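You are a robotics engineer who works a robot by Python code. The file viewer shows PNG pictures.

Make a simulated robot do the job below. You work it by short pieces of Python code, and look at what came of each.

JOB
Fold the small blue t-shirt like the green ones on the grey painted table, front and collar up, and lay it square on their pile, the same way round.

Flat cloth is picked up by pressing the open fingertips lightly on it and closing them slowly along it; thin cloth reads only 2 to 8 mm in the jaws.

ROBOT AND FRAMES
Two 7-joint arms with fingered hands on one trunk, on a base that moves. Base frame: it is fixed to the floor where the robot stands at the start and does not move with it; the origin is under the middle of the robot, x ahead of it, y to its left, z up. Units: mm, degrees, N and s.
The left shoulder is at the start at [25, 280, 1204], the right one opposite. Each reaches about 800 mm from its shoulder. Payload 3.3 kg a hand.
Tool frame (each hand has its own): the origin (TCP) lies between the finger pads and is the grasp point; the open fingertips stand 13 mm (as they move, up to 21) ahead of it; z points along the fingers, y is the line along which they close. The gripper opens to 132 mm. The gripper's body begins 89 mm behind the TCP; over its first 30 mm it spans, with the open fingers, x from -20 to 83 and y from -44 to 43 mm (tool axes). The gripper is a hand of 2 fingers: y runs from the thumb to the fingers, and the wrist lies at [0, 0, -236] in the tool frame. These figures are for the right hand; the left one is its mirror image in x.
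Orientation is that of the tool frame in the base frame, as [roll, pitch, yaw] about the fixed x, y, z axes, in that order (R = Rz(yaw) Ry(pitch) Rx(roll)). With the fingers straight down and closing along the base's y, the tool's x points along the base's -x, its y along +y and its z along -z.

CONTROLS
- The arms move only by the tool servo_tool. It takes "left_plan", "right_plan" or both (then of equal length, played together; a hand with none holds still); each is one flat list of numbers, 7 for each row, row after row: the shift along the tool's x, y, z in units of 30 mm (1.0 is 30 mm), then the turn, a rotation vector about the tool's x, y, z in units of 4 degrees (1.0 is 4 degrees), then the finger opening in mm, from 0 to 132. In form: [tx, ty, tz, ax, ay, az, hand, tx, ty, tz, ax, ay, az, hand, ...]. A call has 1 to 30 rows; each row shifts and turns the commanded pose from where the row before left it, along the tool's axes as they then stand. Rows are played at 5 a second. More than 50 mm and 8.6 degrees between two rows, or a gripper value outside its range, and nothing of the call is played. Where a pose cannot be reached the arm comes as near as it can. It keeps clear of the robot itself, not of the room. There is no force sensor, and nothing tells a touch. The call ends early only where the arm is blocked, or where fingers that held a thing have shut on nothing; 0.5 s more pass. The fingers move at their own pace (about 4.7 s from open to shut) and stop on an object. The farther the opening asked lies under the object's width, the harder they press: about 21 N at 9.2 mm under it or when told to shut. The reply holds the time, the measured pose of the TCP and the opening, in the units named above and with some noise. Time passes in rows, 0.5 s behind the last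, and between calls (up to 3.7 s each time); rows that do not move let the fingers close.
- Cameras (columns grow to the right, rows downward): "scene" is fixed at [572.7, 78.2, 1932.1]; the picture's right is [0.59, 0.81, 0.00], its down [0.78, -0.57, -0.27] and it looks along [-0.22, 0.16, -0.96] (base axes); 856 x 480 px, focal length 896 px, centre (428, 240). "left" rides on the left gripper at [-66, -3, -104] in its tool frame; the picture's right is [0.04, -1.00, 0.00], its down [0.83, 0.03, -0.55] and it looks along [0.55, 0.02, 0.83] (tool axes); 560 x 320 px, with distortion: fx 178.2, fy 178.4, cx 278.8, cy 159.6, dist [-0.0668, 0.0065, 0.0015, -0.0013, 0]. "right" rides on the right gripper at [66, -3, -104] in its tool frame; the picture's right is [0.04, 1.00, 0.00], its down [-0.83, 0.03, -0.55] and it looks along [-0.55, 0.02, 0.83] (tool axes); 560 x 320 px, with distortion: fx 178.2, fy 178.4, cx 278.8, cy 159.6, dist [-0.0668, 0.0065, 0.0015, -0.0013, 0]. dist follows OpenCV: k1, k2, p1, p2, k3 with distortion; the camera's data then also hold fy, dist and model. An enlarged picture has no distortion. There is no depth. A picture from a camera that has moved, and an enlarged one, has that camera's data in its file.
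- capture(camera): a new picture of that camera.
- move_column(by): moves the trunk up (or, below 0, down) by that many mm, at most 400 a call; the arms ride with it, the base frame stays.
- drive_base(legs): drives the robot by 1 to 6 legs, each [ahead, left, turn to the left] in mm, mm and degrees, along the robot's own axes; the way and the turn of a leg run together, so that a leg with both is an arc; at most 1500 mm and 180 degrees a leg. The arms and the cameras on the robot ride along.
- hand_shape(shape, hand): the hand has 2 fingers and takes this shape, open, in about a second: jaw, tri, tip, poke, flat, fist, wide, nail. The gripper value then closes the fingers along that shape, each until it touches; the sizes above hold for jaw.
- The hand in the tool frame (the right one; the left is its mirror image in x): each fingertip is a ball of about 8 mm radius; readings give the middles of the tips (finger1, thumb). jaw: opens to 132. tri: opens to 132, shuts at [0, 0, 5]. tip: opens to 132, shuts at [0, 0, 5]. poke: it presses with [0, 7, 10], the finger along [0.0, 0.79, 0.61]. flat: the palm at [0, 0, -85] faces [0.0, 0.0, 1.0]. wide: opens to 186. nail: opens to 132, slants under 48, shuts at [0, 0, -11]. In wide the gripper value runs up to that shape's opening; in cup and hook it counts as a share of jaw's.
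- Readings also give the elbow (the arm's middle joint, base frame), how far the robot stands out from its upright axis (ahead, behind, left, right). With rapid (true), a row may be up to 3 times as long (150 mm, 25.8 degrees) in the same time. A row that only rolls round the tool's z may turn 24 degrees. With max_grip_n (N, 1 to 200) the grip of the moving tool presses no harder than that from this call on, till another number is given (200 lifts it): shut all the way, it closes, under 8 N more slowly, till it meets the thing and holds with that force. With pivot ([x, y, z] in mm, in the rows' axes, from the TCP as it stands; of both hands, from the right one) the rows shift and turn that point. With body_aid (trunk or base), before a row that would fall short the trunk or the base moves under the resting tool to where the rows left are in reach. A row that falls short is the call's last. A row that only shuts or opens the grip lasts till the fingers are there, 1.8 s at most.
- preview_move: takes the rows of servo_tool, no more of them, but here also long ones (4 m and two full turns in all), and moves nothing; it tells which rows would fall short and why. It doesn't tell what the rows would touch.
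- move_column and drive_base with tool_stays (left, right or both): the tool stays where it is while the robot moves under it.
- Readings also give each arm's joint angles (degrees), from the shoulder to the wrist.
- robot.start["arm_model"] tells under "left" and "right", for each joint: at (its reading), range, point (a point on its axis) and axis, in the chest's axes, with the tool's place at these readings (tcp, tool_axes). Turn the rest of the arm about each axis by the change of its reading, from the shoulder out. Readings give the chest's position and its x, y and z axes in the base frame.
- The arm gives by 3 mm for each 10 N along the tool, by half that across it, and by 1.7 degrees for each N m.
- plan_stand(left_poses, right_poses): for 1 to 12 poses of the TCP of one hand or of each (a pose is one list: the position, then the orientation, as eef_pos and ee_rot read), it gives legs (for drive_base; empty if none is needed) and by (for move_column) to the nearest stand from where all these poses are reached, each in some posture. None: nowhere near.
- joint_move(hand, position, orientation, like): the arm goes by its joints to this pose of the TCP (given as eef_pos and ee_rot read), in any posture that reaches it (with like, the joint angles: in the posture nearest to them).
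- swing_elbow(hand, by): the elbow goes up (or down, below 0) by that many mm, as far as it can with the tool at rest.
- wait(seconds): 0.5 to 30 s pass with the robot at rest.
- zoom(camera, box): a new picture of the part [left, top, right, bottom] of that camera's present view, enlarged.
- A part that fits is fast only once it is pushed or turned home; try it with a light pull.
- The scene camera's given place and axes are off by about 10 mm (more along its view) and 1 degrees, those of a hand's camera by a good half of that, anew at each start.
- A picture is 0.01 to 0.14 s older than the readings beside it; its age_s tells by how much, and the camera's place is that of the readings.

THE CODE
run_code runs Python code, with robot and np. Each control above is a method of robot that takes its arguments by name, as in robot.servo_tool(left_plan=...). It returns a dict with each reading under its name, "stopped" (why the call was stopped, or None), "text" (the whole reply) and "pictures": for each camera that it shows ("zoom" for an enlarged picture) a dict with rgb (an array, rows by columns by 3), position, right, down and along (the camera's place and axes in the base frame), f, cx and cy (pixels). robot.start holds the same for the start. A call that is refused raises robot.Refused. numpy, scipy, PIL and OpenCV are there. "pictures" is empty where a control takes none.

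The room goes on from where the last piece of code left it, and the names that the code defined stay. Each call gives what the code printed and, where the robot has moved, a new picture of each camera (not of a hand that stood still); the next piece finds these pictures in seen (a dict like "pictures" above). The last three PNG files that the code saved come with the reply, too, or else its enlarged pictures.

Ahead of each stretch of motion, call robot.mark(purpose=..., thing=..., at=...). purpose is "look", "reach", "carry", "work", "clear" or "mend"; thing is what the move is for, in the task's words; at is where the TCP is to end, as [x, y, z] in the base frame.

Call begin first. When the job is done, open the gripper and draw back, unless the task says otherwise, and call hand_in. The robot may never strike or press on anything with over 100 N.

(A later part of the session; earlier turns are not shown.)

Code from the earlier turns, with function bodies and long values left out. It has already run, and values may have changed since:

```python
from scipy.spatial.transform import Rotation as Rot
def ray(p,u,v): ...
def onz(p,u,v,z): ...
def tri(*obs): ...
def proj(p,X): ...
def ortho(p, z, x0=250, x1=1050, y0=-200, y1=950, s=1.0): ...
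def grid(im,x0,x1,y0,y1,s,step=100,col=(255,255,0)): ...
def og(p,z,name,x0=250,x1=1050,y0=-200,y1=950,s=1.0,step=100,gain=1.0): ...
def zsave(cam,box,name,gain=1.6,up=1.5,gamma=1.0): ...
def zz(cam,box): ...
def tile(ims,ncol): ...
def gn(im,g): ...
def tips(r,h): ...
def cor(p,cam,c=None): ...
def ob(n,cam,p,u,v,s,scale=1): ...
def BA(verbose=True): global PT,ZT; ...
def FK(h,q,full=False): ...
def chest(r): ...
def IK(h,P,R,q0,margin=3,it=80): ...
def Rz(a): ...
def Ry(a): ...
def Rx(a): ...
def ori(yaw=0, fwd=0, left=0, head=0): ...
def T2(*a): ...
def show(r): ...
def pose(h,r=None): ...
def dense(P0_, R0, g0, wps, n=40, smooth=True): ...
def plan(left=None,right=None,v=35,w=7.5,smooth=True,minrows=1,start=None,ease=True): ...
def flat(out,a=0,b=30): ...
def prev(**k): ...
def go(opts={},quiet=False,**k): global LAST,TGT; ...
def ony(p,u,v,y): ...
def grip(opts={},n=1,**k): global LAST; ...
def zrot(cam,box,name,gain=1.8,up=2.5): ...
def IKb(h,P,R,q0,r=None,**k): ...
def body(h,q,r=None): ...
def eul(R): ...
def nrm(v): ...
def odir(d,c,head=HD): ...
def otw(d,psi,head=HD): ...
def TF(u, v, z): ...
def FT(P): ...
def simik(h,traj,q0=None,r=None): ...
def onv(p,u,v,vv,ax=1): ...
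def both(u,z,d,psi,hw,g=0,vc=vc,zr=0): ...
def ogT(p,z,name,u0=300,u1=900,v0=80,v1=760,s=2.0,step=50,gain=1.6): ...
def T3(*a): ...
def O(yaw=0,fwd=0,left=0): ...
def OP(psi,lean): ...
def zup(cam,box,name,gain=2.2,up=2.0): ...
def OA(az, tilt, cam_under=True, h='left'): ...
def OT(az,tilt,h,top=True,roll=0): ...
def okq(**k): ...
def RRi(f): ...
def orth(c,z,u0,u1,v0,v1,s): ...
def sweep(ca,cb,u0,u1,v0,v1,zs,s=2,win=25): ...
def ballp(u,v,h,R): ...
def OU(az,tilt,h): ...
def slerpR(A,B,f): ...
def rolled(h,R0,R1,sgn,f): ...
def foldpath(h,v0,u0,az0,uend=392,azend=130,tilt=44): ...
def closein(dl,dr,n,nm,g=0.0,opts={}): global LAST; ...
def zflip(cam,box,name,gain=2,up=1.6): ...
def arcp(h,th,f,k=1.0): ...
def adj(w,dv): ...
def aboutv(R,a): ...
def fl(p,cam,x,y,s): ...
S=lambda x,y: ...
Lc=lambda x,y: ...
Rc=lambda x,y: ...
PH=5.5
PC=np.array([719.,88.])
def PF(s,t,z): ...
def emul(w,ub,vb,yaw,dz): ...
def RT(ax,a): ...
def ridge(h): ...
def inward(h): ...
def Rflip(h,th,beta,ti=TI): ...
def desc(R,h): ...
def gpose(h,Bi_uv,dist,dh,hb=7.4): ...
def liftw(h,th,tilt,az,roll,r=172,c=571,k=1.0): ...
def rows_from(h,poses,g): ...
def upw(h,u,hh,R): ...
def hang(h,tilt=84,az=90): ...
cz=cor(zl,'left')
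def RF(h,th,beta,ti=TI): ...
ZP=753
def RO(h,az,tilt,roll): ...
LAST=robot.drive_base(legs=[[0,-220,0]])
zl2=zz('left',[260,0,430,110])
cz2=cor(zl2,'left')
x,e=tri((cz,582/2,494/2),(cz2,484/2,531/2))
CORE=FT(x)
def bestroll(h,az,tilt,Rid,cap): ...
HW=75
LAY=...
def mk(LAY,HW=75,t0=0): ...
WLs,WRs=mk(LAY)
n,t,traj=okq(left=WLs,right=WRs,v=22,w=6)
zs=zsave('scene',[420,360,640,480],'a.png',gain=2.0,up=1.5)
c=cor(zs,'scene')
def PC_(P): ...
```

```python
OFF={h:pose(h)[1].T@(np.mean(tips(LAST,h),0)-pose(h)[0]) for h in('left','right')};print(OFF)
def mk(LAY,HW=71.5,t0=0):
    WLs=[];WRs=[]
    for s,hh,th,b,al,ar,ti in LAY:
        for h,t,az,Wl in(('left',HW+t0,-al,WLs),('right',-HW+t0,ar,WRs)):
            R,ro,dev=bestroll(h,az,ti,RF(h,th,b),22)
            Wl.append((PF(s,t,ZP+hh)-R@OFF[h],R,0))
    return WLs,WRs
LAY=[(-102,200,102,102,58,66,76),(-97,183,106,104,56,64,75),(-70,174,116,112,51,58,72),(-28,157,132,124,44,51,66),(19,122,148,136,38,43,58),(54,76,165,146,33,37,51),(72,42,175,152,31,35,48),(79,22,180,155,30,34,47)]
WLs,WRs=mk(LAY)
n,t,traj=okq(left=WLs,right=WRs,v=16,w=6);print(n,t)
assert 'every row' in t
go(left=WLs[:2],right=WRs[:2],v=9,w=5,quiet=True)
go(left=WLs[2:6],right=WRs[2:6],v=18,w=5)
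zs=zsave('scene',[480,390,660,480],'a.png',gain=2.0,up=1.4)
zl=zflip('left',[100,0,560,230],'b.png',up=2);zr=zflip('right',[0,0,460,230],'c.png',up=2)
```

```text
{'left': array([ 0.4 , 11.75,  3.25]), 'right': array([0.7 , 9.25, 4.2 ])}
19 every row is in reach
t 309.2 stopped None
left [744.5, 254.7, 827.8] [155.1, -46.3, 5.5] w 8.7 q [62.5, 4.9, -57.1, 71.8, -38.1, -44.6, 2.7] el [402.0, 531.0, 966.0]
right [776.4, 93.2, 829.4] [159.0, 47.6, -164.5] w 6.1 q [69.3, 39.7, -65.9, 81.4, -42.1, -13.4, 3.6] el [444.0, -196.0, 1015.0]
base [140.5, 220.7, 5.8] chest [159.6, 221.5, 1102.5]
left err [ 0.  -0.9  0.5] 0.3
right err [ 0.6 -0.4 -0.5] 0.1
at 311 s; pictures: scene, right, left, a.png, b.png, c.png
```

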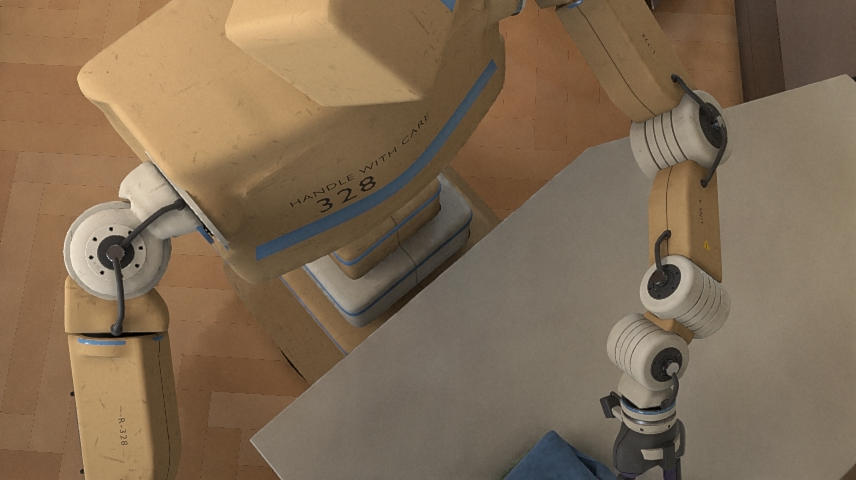

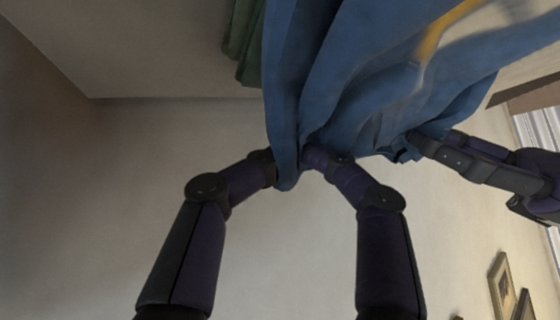

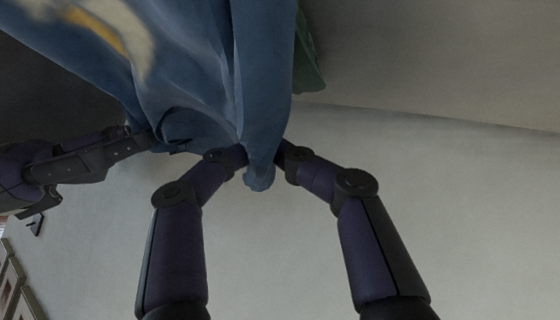

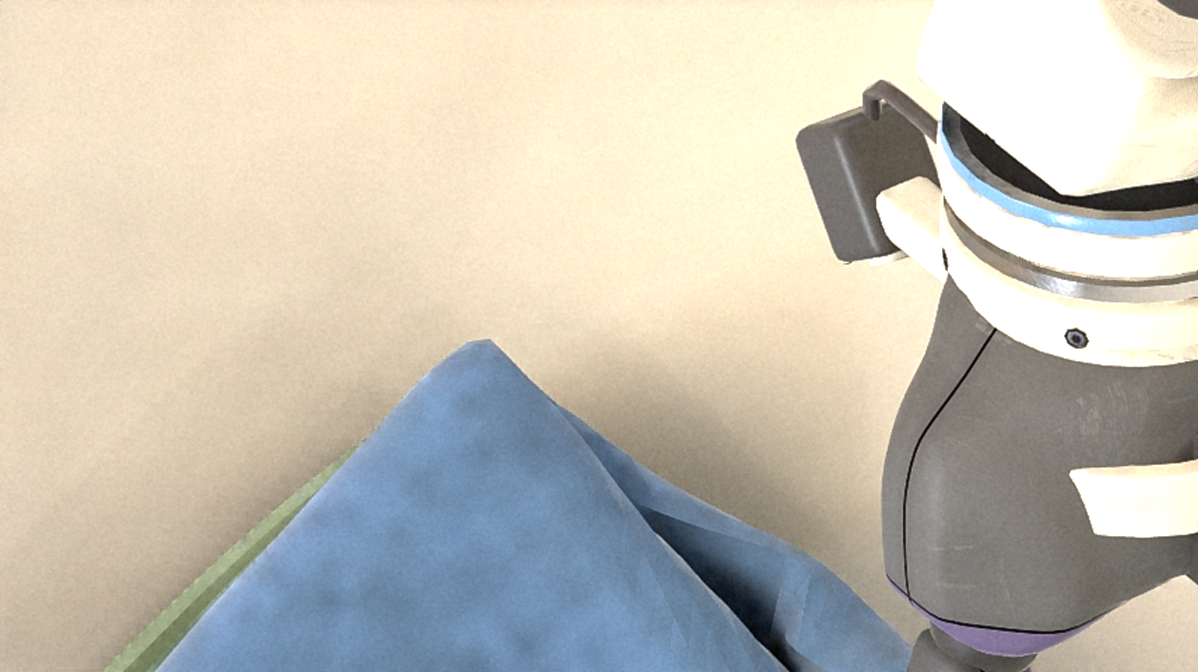

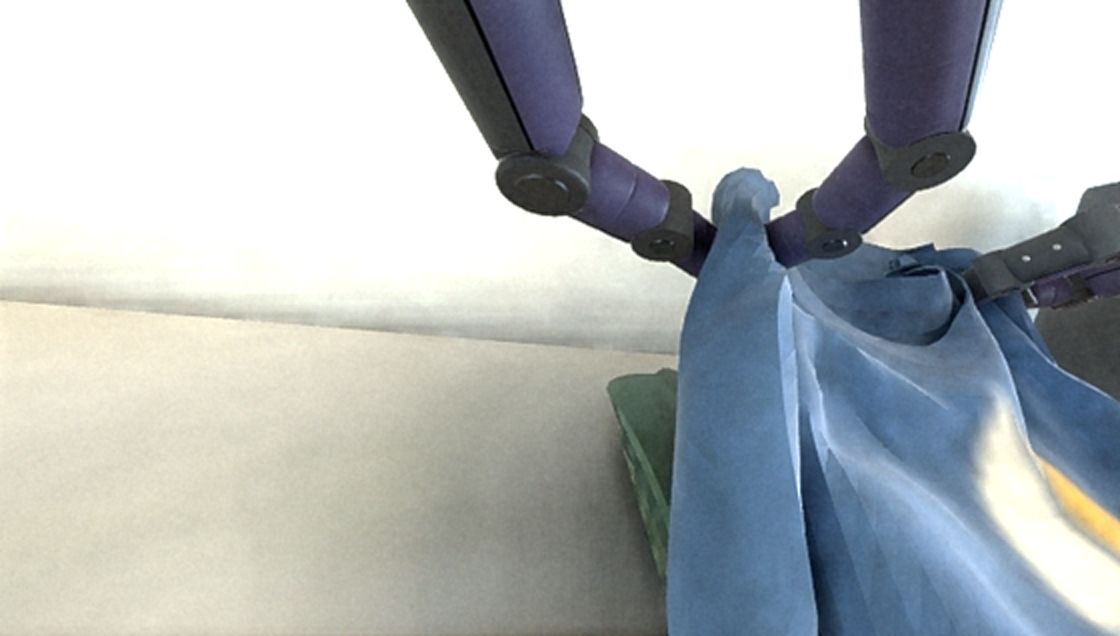

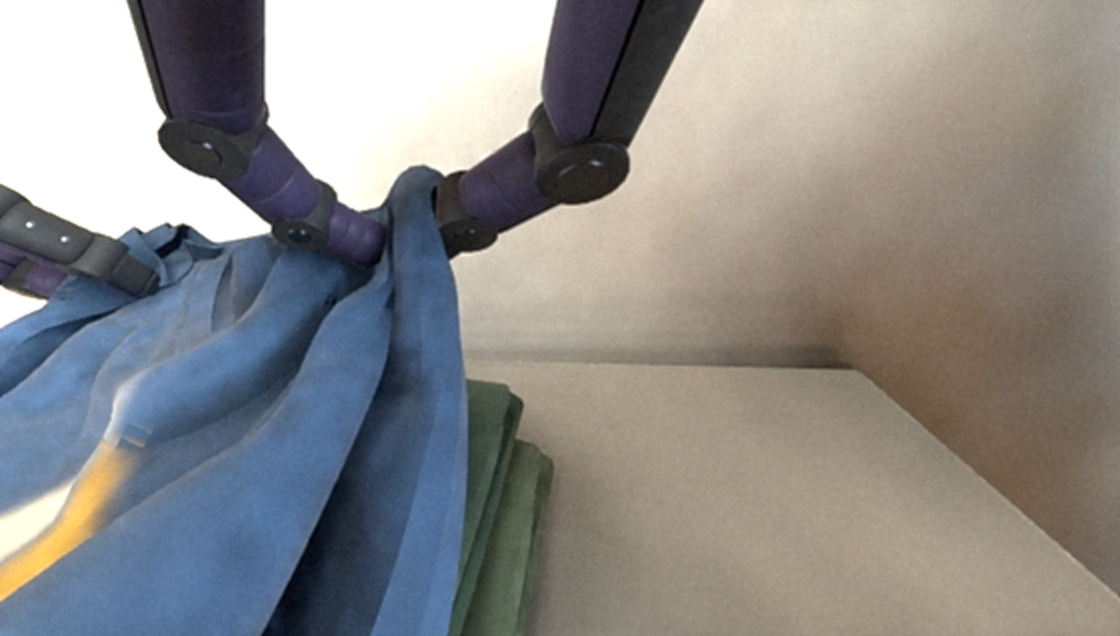

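```python
c=cor(zs,'scene')
for nm,px in(('corner',(487,340)),('near edge',(160,668)),('top edge',(640,512)),('top edge2',(785,668)),('lower roll',(810,553)),('lower roll2',(912,645)),('green',(105,670))):
    print(nm,[PC_(onz(c,px[0]/1.4,px[1]/1.4,z)).round(0) for z in(745,765,790)])
print([PC_(t).round(0) for h in('left','right') for t in tips(LAST,h)])
zl=zflip('left',[0,0,400,200],'b.png',up=2.2);zr=zflip('right',[160,0,560,200],'c.png',up=2.2)
```

```text
corner [array([-97.,  97.,  -8.]), array([-97.,  95.,  12.]), array([-99.,  91.,  37.])]
near edge [array([-101.,    7.,   -8.]), array([-102.,    6.,   12.]), array([-103.,    4.,   37.])]
top edge [array([-53.,  93.,  -8.]), array([-55.,  91.,  12.]), array([-57.,  87.,  37.])]
top edge2 [array([-14.,  91.,  -8.]), array([-16.,  88.,  12.]), array([-19.,  85.,  37.])]
lower roll [array([-24., 110.,  -8.]), array([-26., 107.,  12.]), array([-29., 104.,  37.])]
lower roll2 [array([  1., 111.,  -8.]), array([ -1., 108.,  12.]), array([ -4., 104.,  37.])]
green [array([-108.,   -1.,   -8.]), array([-109.,   -2.,   12.]), array([-110.,   -3.,   37.])]
[array([50., 63., 79.]), array([57., 78., 73.]), array([ 51., -63.,  79.]), array([ 58., -80.,  74.])]
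at 311 s; pictures: b.png, c.png
```

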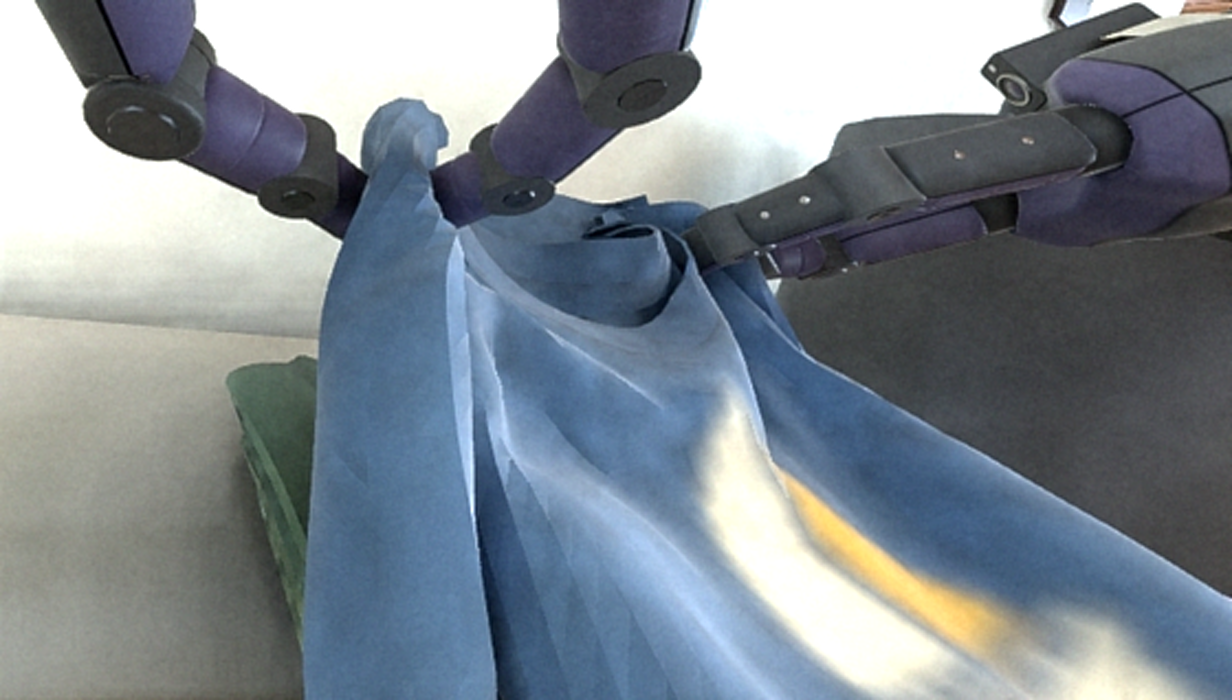

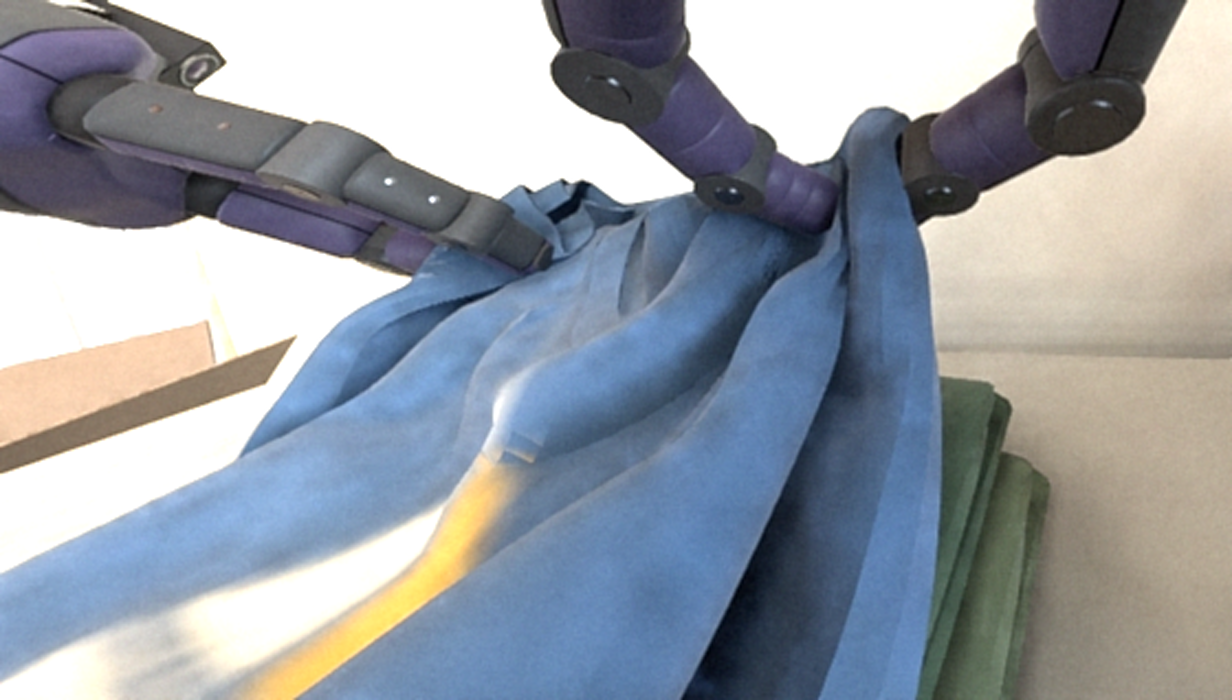

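```python
LAY=[(72,46,175,152,31,35,48),(81,23,180,155,30,34,47)]
WLs,WRs=mk(LAY,t0=-2)
n,t,traj=okq(left=WLs,right=WRs,v=13,w=5);print(n,t)
assert 'every row' in t
go(left=WLs,right=WRs,v=13,w=5)
print([PC_(t).round(0) for h in('left','right') for t in tips(LAST,h)])
zs=zsave('scene',[480,390,660,480],'a.png',gain=2.0,up=1.4)
zl=zflip('left',[0,0,400,200],'b.png',up=2.2);zr=zflip('right',[160,0,560,200],'c.png',up=2.2)
```

```text
6 every row is in reach
t 312.3 stopped None
left [771.0, 258.8, 776.9] [158.9, -43.0, 5.4] w 9.6 q [64.6, -2.1, -60.4, 51.3, -31.7, -37.4, -3.6] el [408.0, 495.0, 975.0]
right [802.3, 96.9, 778.5] [162.4, 44.5, -164.2] w 6.1 q [69.1, 31.2, -69.4, 65.3, -39.3, -11.6, -2.1] el [459.0, -156.0, 1003.0]
base [140.5, 220.6, 5.8] chest [158.8, 221.4, 1102.6]
left err [ 0.2 -0.3  2. ] 0.1
right err [ 0.  -0.1  1.1] 0.2
[array([78., 60., 28.]), array([84., 77., 22.]), array([ 78., -64.,  28.]), array([ 84., -81.,  23.])]
at 312 s; pictures: scene, right, left, a.png, b.png, c.png
```

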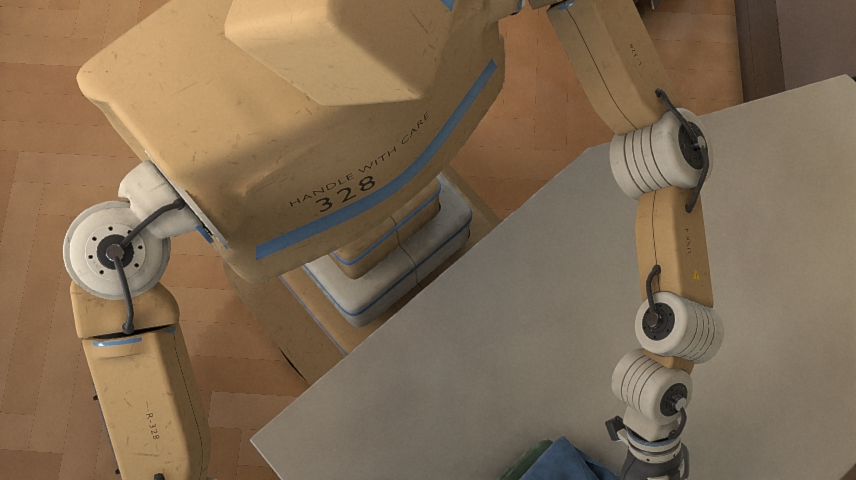

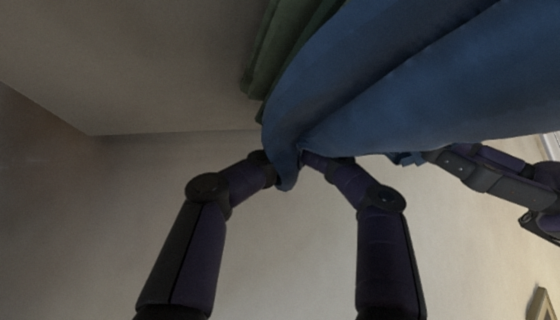

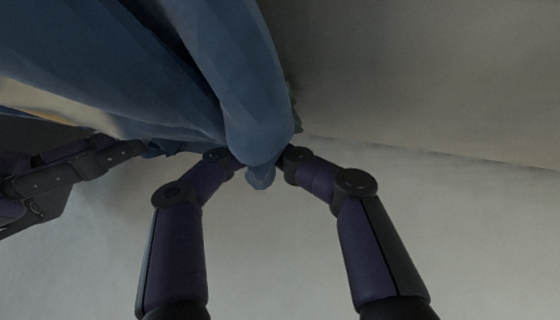

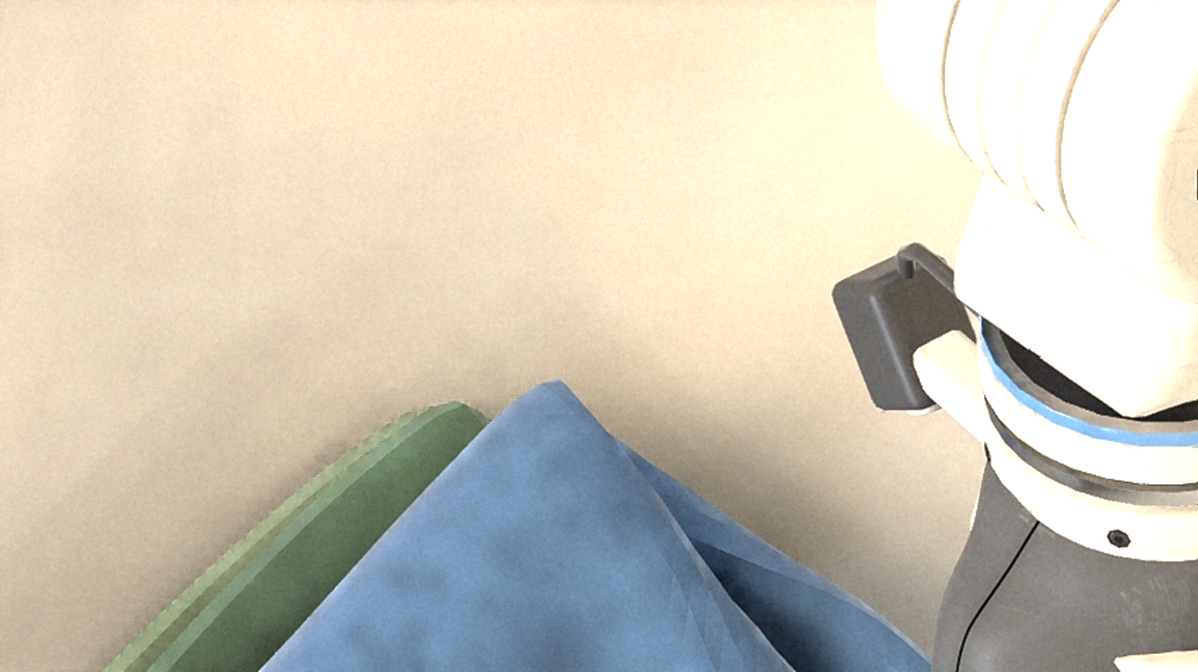

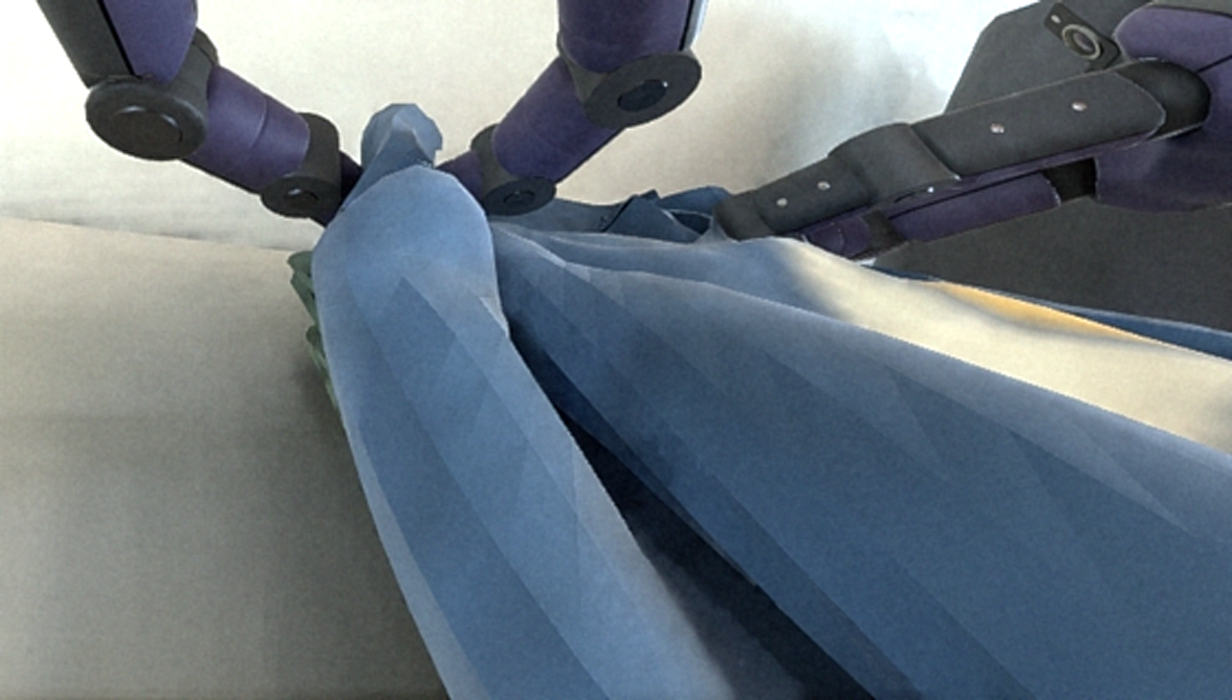

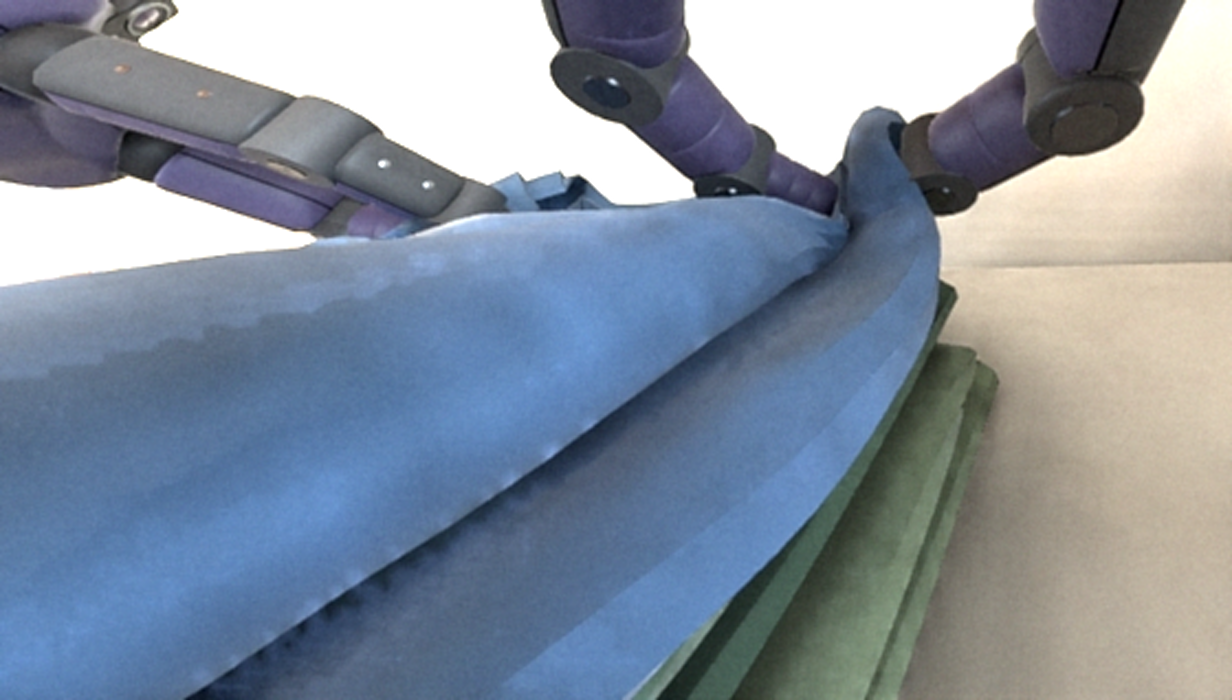

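```python
c=cor(zs,'scene')
for nm,px in(('corner',(555,380)),('near edge',(260,670)),('top edge',(700,550)),('top edge2',(790,668)),('lower roll',(850,598)),('lower roll2',(932,662)),('greenC',(462,402)),('greenE',(150,670))):
    print(nm,[PC_(onz(c,px[0]/1.4,px[1]/1.4,z)).round(0) for z in(750,765,780)])
def unfl(p,x,y,s): 
    H_,W_=p['rgb'].shape[:2];return (round(W_*s)-1-x)/s,(round(H_*s)-1-y)/s
cR=cor(zr,'right');print('camR',PC_(np.array(cR['position'])).round(0))
for nm,px,zz_ in(('blue lower edge',(650,675),(755,762)),('blue lower edge2',(800,510),(755,762)),('blue3',(930,330),(755,762)),('top green edge',(720,680),(745,750)),('top green corner',(955,290),(745,752)),('low green corner',(995,372),(728,735)),('blue top half edge',(300,620),(765,775)),('blue top half edge2',(700,345),(765,775))):
    print(nm,[PC_(onz(cR,*unfl(zr,*px,2.2),z)).round(0) for z in zz_])
```

```text
corner [array([-82., 100.,  -3.]), array([-83.,  98.,  12.]), array([-84.,  96.,  27.])]
near edge [array([-87.,  20.,  -3.]), array([-88.,  19.,  12.]), array([-89.,  18.,  27.])]
top edge [array([-41.,  95.,  -3.]), array([-42.,  93.,  12.]), array([-43.,  91.,  27.])]
top edge2 [array([-14.,  91.,  -3.]), array([-15.,  89.,  12.]), array([-17.,  87.,  27.])]
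lower roll [array([-14., 109.,  -3.]), array([-15., 106.,  12.]), array([-17., 104.,  27.])]
lower roll2 [array([  5., 110.,  -3.]), array([  3., 108.,  12.]), array([  2., 106.,  27.])]
greenC [array([-93.,  85.,  -3.]), array([-93.,  83.,  12.]), array([-94.,  81.,  27.])]
greenE [array([-102.,    5.,   -3.]), array([-103.,    4.,   12.]), array([-103.,    3.,   27.])]
camR [ -26. -125.   46.]
blue lower edge [array([ -5., -86.,   2.]), array([ -8., -92.,   9.])]
blue lower edge2 [array([ 13., -91.,   2.]), array([  7., -96.,   9.])]
blue3 [array([ 57., -96.,   2.]), array([  43., -101.,    9.])]
top green edge [array([  2., -85.,  -8.]), array([ -1., -89.,  -3.])]
top green corner [array([ 99., -91.,  -8.]), array([ 83., -96.,  -1.])]
low green corner [array([  84., -102.,  -25.]), array([  73., -104.,  -18.])]
blue top half edge [array([-13., -57.,  12.]), array([-17., -76.,  22.])]
blue top half edge2 [array([ 34., -61.,  12.]), array([ 16., -79.,  22.])]
at 312 s; pictures: none, as the robot has not moved
```

```python
def mk2(LAY,HW):
    WLs=[];WRs=[]
    for s,hh,th,b,al,ar,ti,t0 in LAY:
        a,b_=mk([(s,hh,th,b,al,ar,ti)],HW,t0);WLs+=a;WRs+=b_
    return WLs,WRs
UP=[(62,68,166,147,33,37,51,-2),(25,122,148,136,38,43,58,-2),(-25,160,132,124,44,51,66,-3),(-72,186,116,112,51,58,72,-6),(-96,198,106,104,56,64,75,-11)]
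WLs,WRs=mk2(UP,73.5)
n,t,traj=okq(left=WLs,right=WRs,v=22,w=5);print(n,t)
assert 'every row' in t
robot.mark(purpose='mend',thing='folded blue t-shirt, 13 mm off the green pile',at=[float(x) for x in WRs[-1][0]])
go(left=WLs,right=WRs,v=22,w=5)
print([PC_(t).round(0) for h in('left','right') for t in tips(LAST,h)])
zs=zsave('scene',[440,370,640,480],'a.png',gain=2.0,up=1.4)
zl=zflip('left',[0,0,400,200],'b.png',up=2.);zr=zflip('right',[160,0,560,200],'c.png',up=2.)
```

```text
14 every row is in reach
t 315.7 stopped None
left [605.9, 215.9, 948.0] [153.0, -72.9, -21.8] w 9.3 q [55.1, 24.9, -58.6, 116.4, -28.7, -35.1, -12.3] el [358.0, 626.0, 943.0]
right [635.3, 54.9, 951.0] [153.3, 73.0, -137.9] w 6.4 q [56.6, 70.6, -56.8, 107.7, -24.4, 24.9, -13.1] el [335.0, -309.0, 1042.0]
base [140.5, 220.7, 5.8] chest [158.6, 221.3, 1101.6]
left err [ 0.1  0.9 -1.9] 0.2
right err [-0.6  1.3 -0.5] 0.2
[array([-104.,   58.,  197.]), array([-88.,  68., 194.]), array([-106.,  -76.,  200.]), array([-91., -87., 197.])]
at 317 s; pictures: scene, right, left, a.png, b.png, c.png
```

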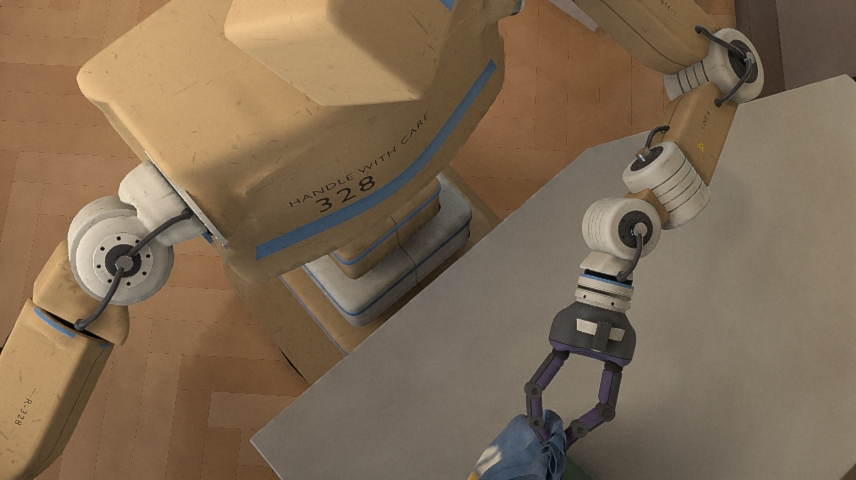

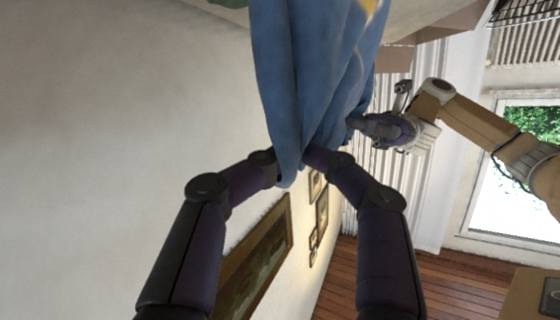

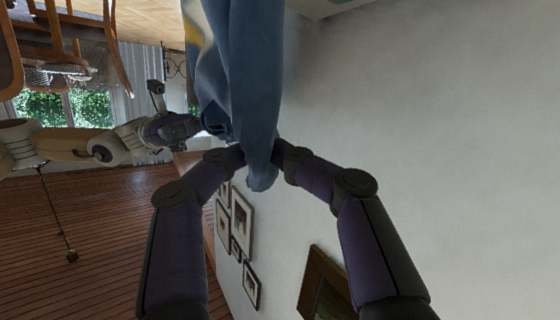

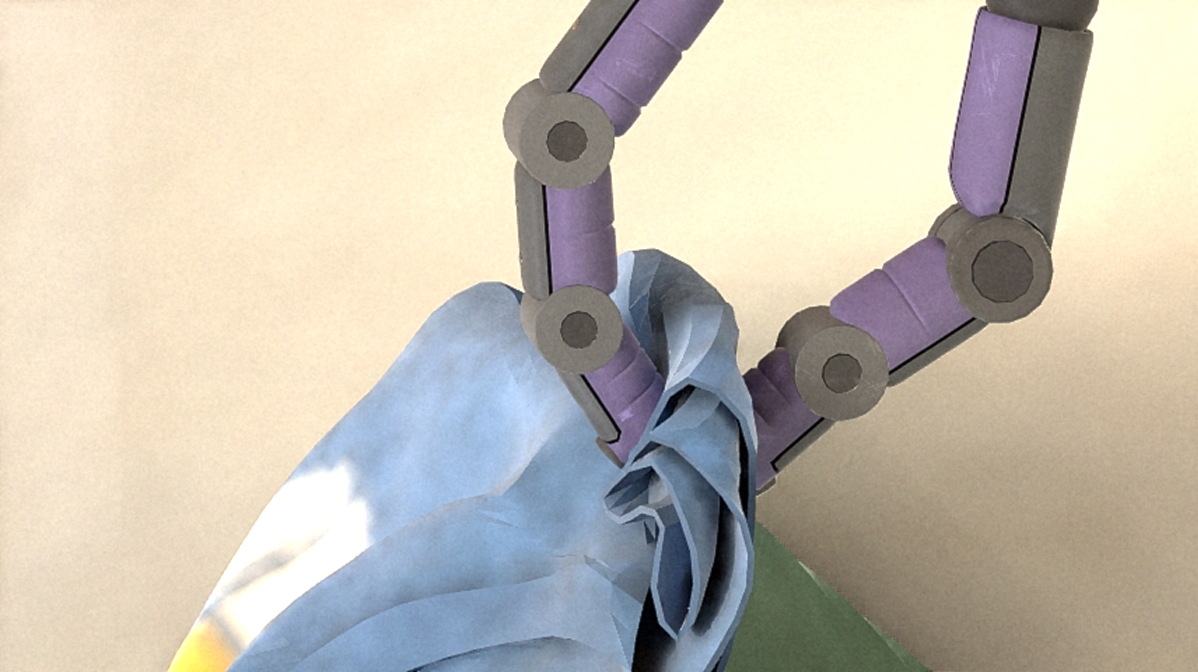

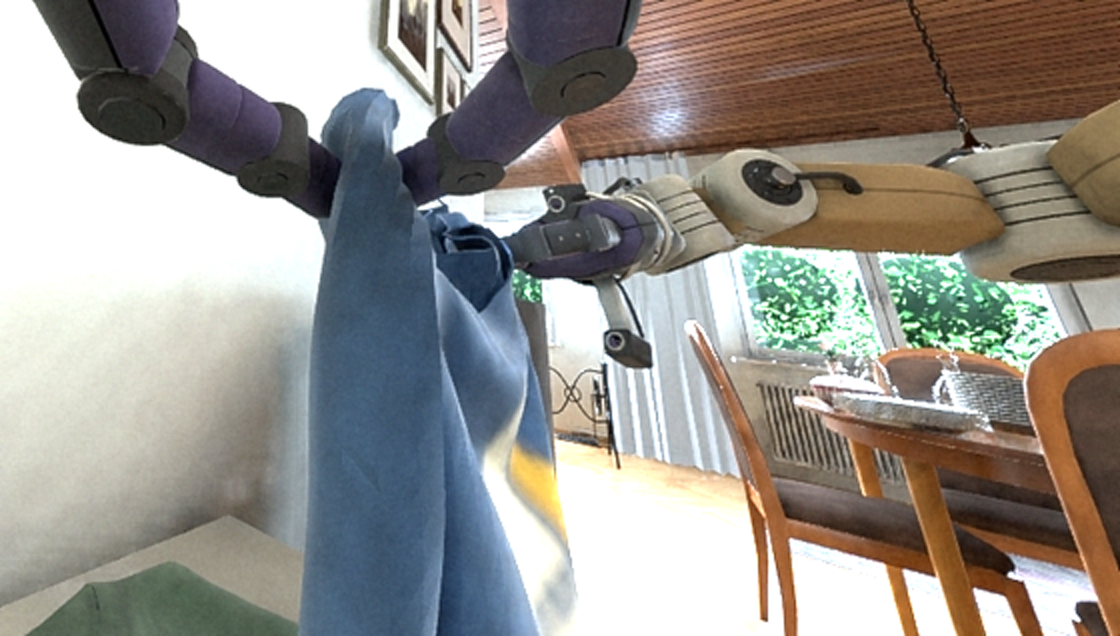

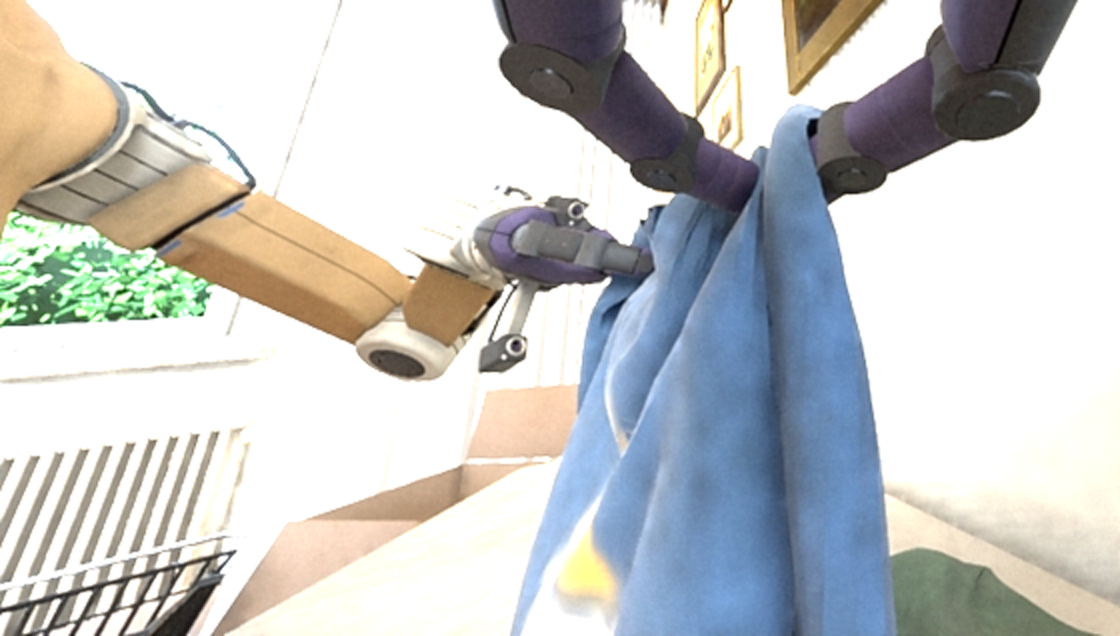

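```python
c=cor(zs,'scene')
for nm,px in(('nearL',(470,290)),('near2',(330,440)),('near3',(200,615))):
    print(nm,[PC_(onz(c,px[0]/1.4,px[1]/1.4,z)).round(0) for z in(780,850)])
DN=[(-94,181,106,104,56,64,75,-11),(-68,171,116,112,51,58,72,-10),(-28,153,132,124,44,51,66,-9),(16,118,148,136,38,43,58,-7),(48,74,165,146,33,37,51,-5)]
WLs,WRs=mk2(DN,73.5)
n,t,traj=okq(left=WLs,right=WRs,v=18,w=5);print(n,t)
assert 'every row' in t
robot.mark(purpose='carry',thing='folded blue t-shirt onto the green pile',at=[float(x) for x in PF(68,-76,777)])
go(left=WLs[:1],right=WRs[:1],v=9,w=5,quiet=True)
go(left=WLs[1:],right=WRs[1:],v=18,w=5)
zs=zsave('scene',[480,390,660,480],'a.png',gain=2.0,up=1.4)
zl=zflip('left',[0,0,400,200],'b.png',up=2.2);zr=zflip('right',[160,0,560,200],'c.png',up=2.2)
```

```text
nearL [array([-142.,   75.,   27.]), array([-142.,   67.,   97.])]
near2 [array([-142.,   32.,   27.]), array([-142.,   26.,   97.])]
near3 [array([-137.,  -14.,   27.]), array([-138.,  -17.,   97.])]
13 every row is in reach
t 320.5 stopped None
left [739.5, 250.8, 825.3] [154.8, -46.0, 6.0] w 9.3 q [61.4, 4.5, -56.2, 72.8, -38.1, -46.1, 2.5] el [400.0, 529.0, 960.0]
right [772.0, 86.0, 827.1] [159.0, 47.6, -164.1] w 7.0 q [68.1, 41.1, -64.6, 82.6, -42.5, -12.9, 2.9] el [439.0, -203.0, 1011.0]
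base [140.5, 220.7, 5.8] chest [159.7, 221.6, 1101.6]
left err [ 0.3 -0.7 -0. ] 0.3
right err [ 0.7  0.4 -0.8] 0.3
at 321 s; pictures: scene, right, left, a.png, b.png, c.png
```

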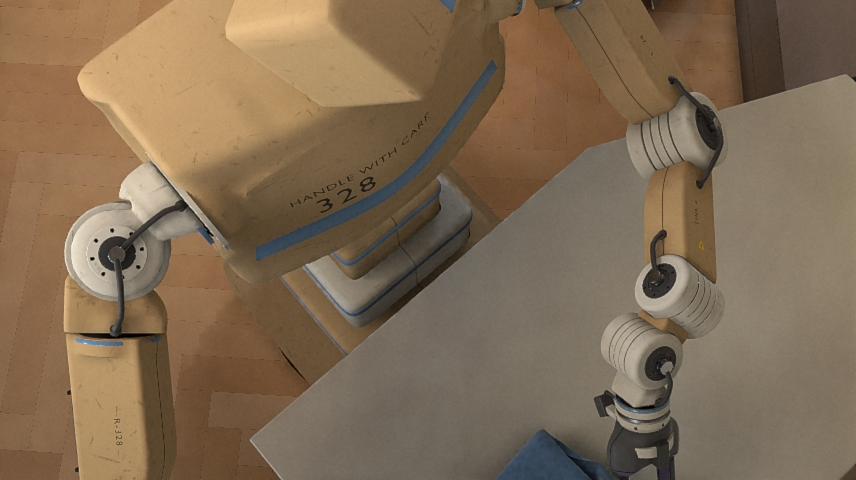

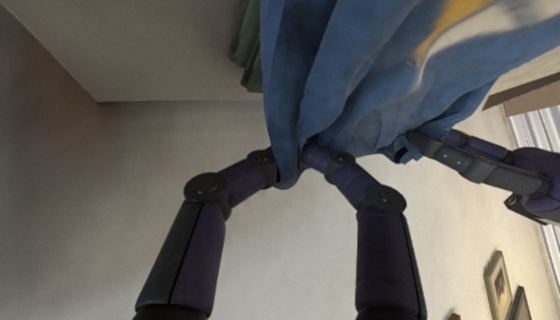

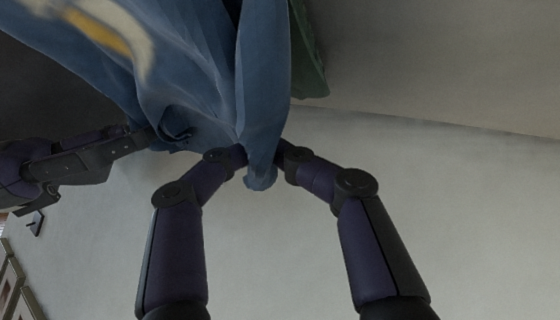

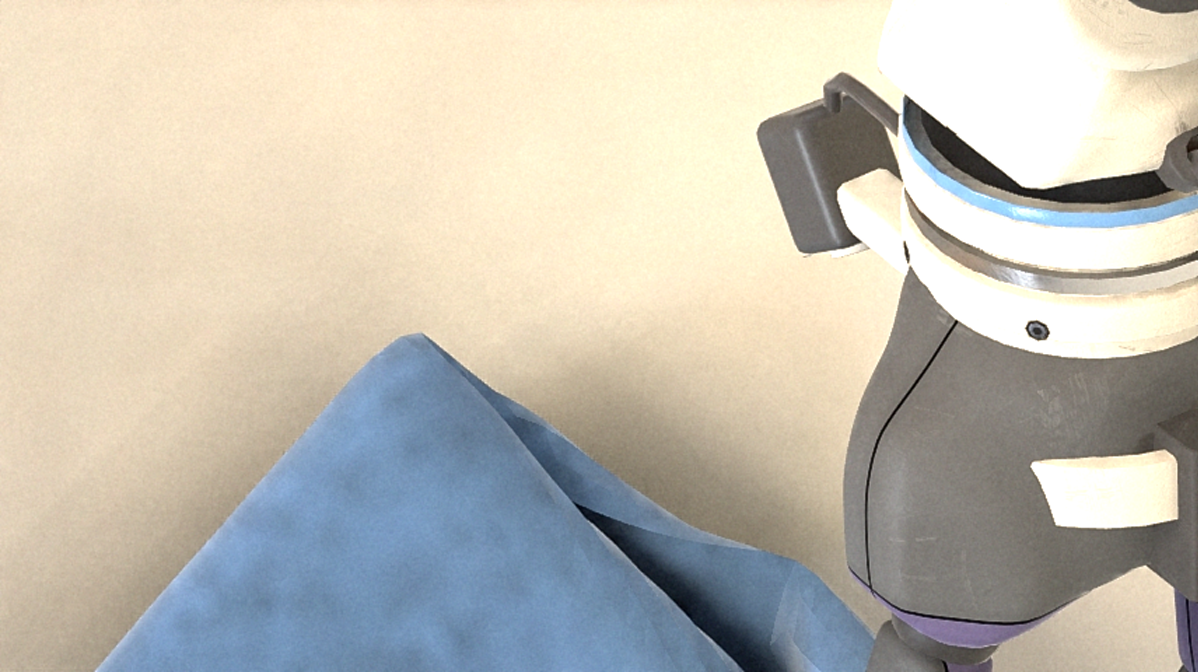

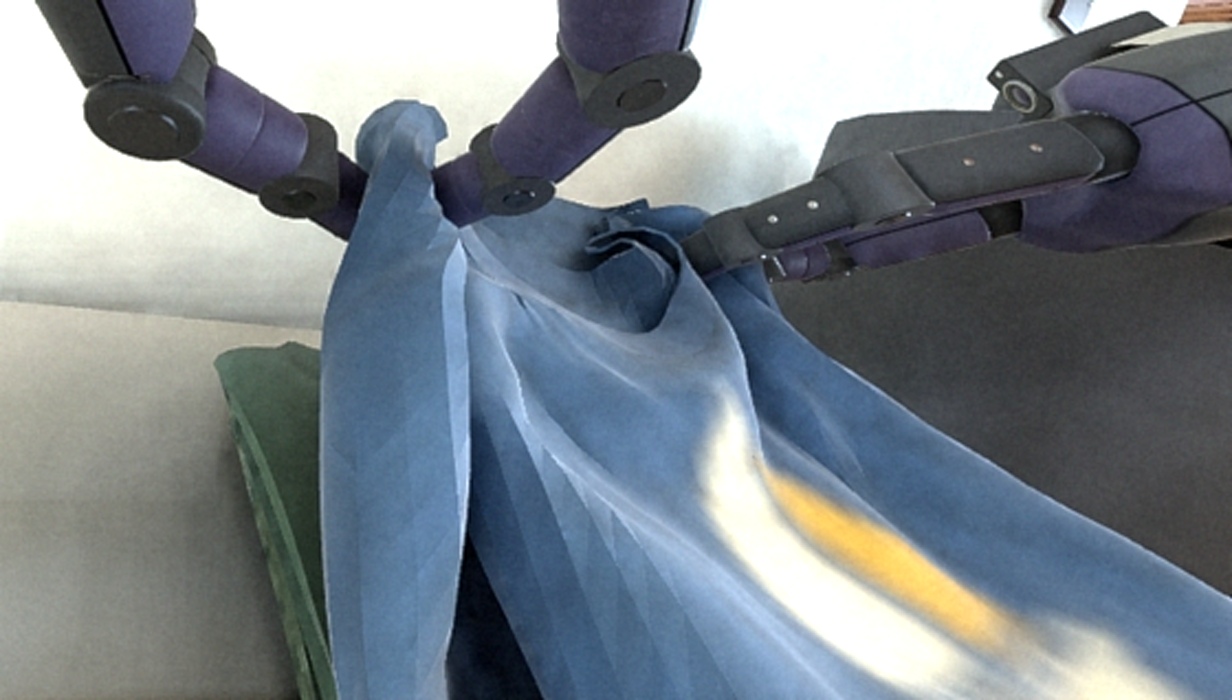

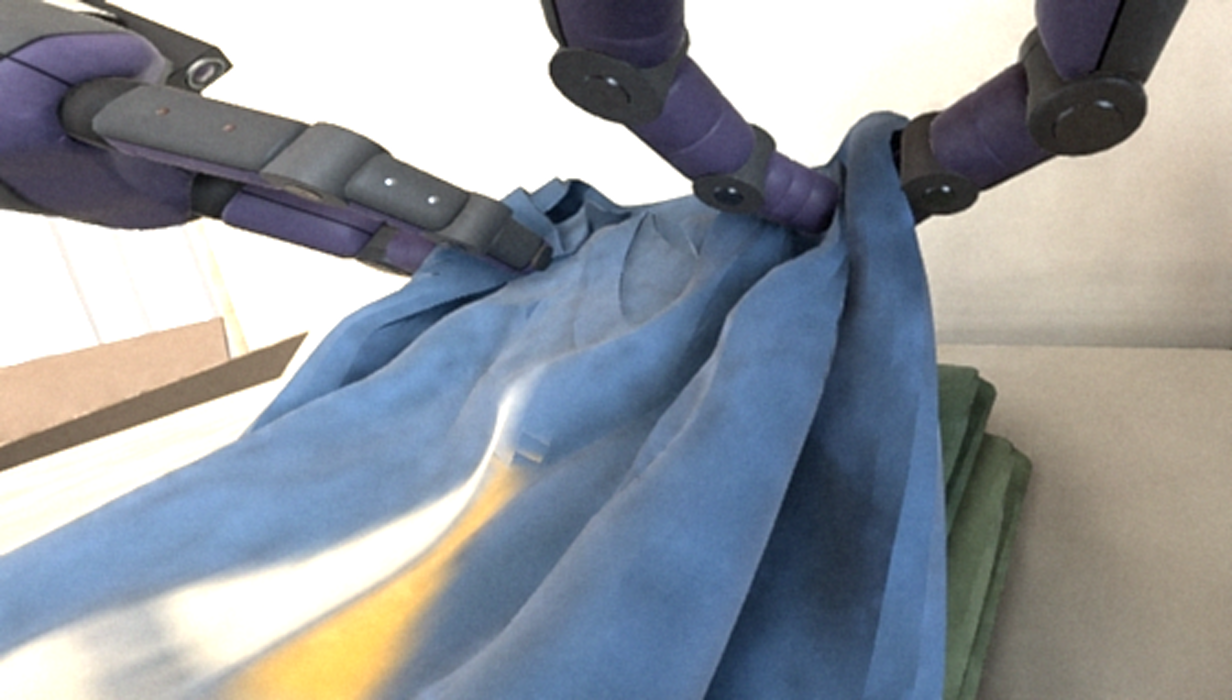

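```python
DN=[(61,46,175,152,31,35,48,-4),(69,21,180,155,30,34,47,-3)]
WLs,WRs=mk2(DN,73.5)
n,t,traj=okq(left=WLs,right=WRs,v=13,w=5);print(n,t)
assert 'every row' in t
go(left=WLs,right=WRs,v=13,w=5)
print([PC_(t).round(0) for h in('left','right') for t in tips(LAST,h)])
zs=zsave('scene',[480,390,660,480],'a.png',gain=2.0,up=1.4)
zl=zflip('left',[0,0,400,200],'b.png',up=2.2);zr=zflip('right',[160,0,560,200],'c.png',up=2.2)
```

```text
6 every row is in reach
t 322.6 stopped None
left [758.9, 256.2, 775.6] [158.3, -43.5, 5.6] w 9.3 q [62.2, -0.1, -60.2, 57.5, -31.3, -40.3, -2.9] el [403.0, 505.0, 963.0]
right [790.5, 91.4, 776.9] [162.2, 44.3, -164.5] w 6.1 q [67.3, 33.7, -67.8, 70.0, -39.9, -13.6, -1.1] el [452.0, -169.0, 998.0]
base [140.5, 220.6, 5.8] chest [158.7, 221.5, 1101.7]
left err [ 0.1 -1.4  2.7] 0.7
right err [-0.6 -0.3  1.5] 0.3
[array([64., 62., 26.]), array([72., 77., 21.]), array([ 66., -66.,  25.]), array([ 70., -84.,  21.])]
at 323 s; pictures: scene, right, left, a.png, b.png, c.png
```

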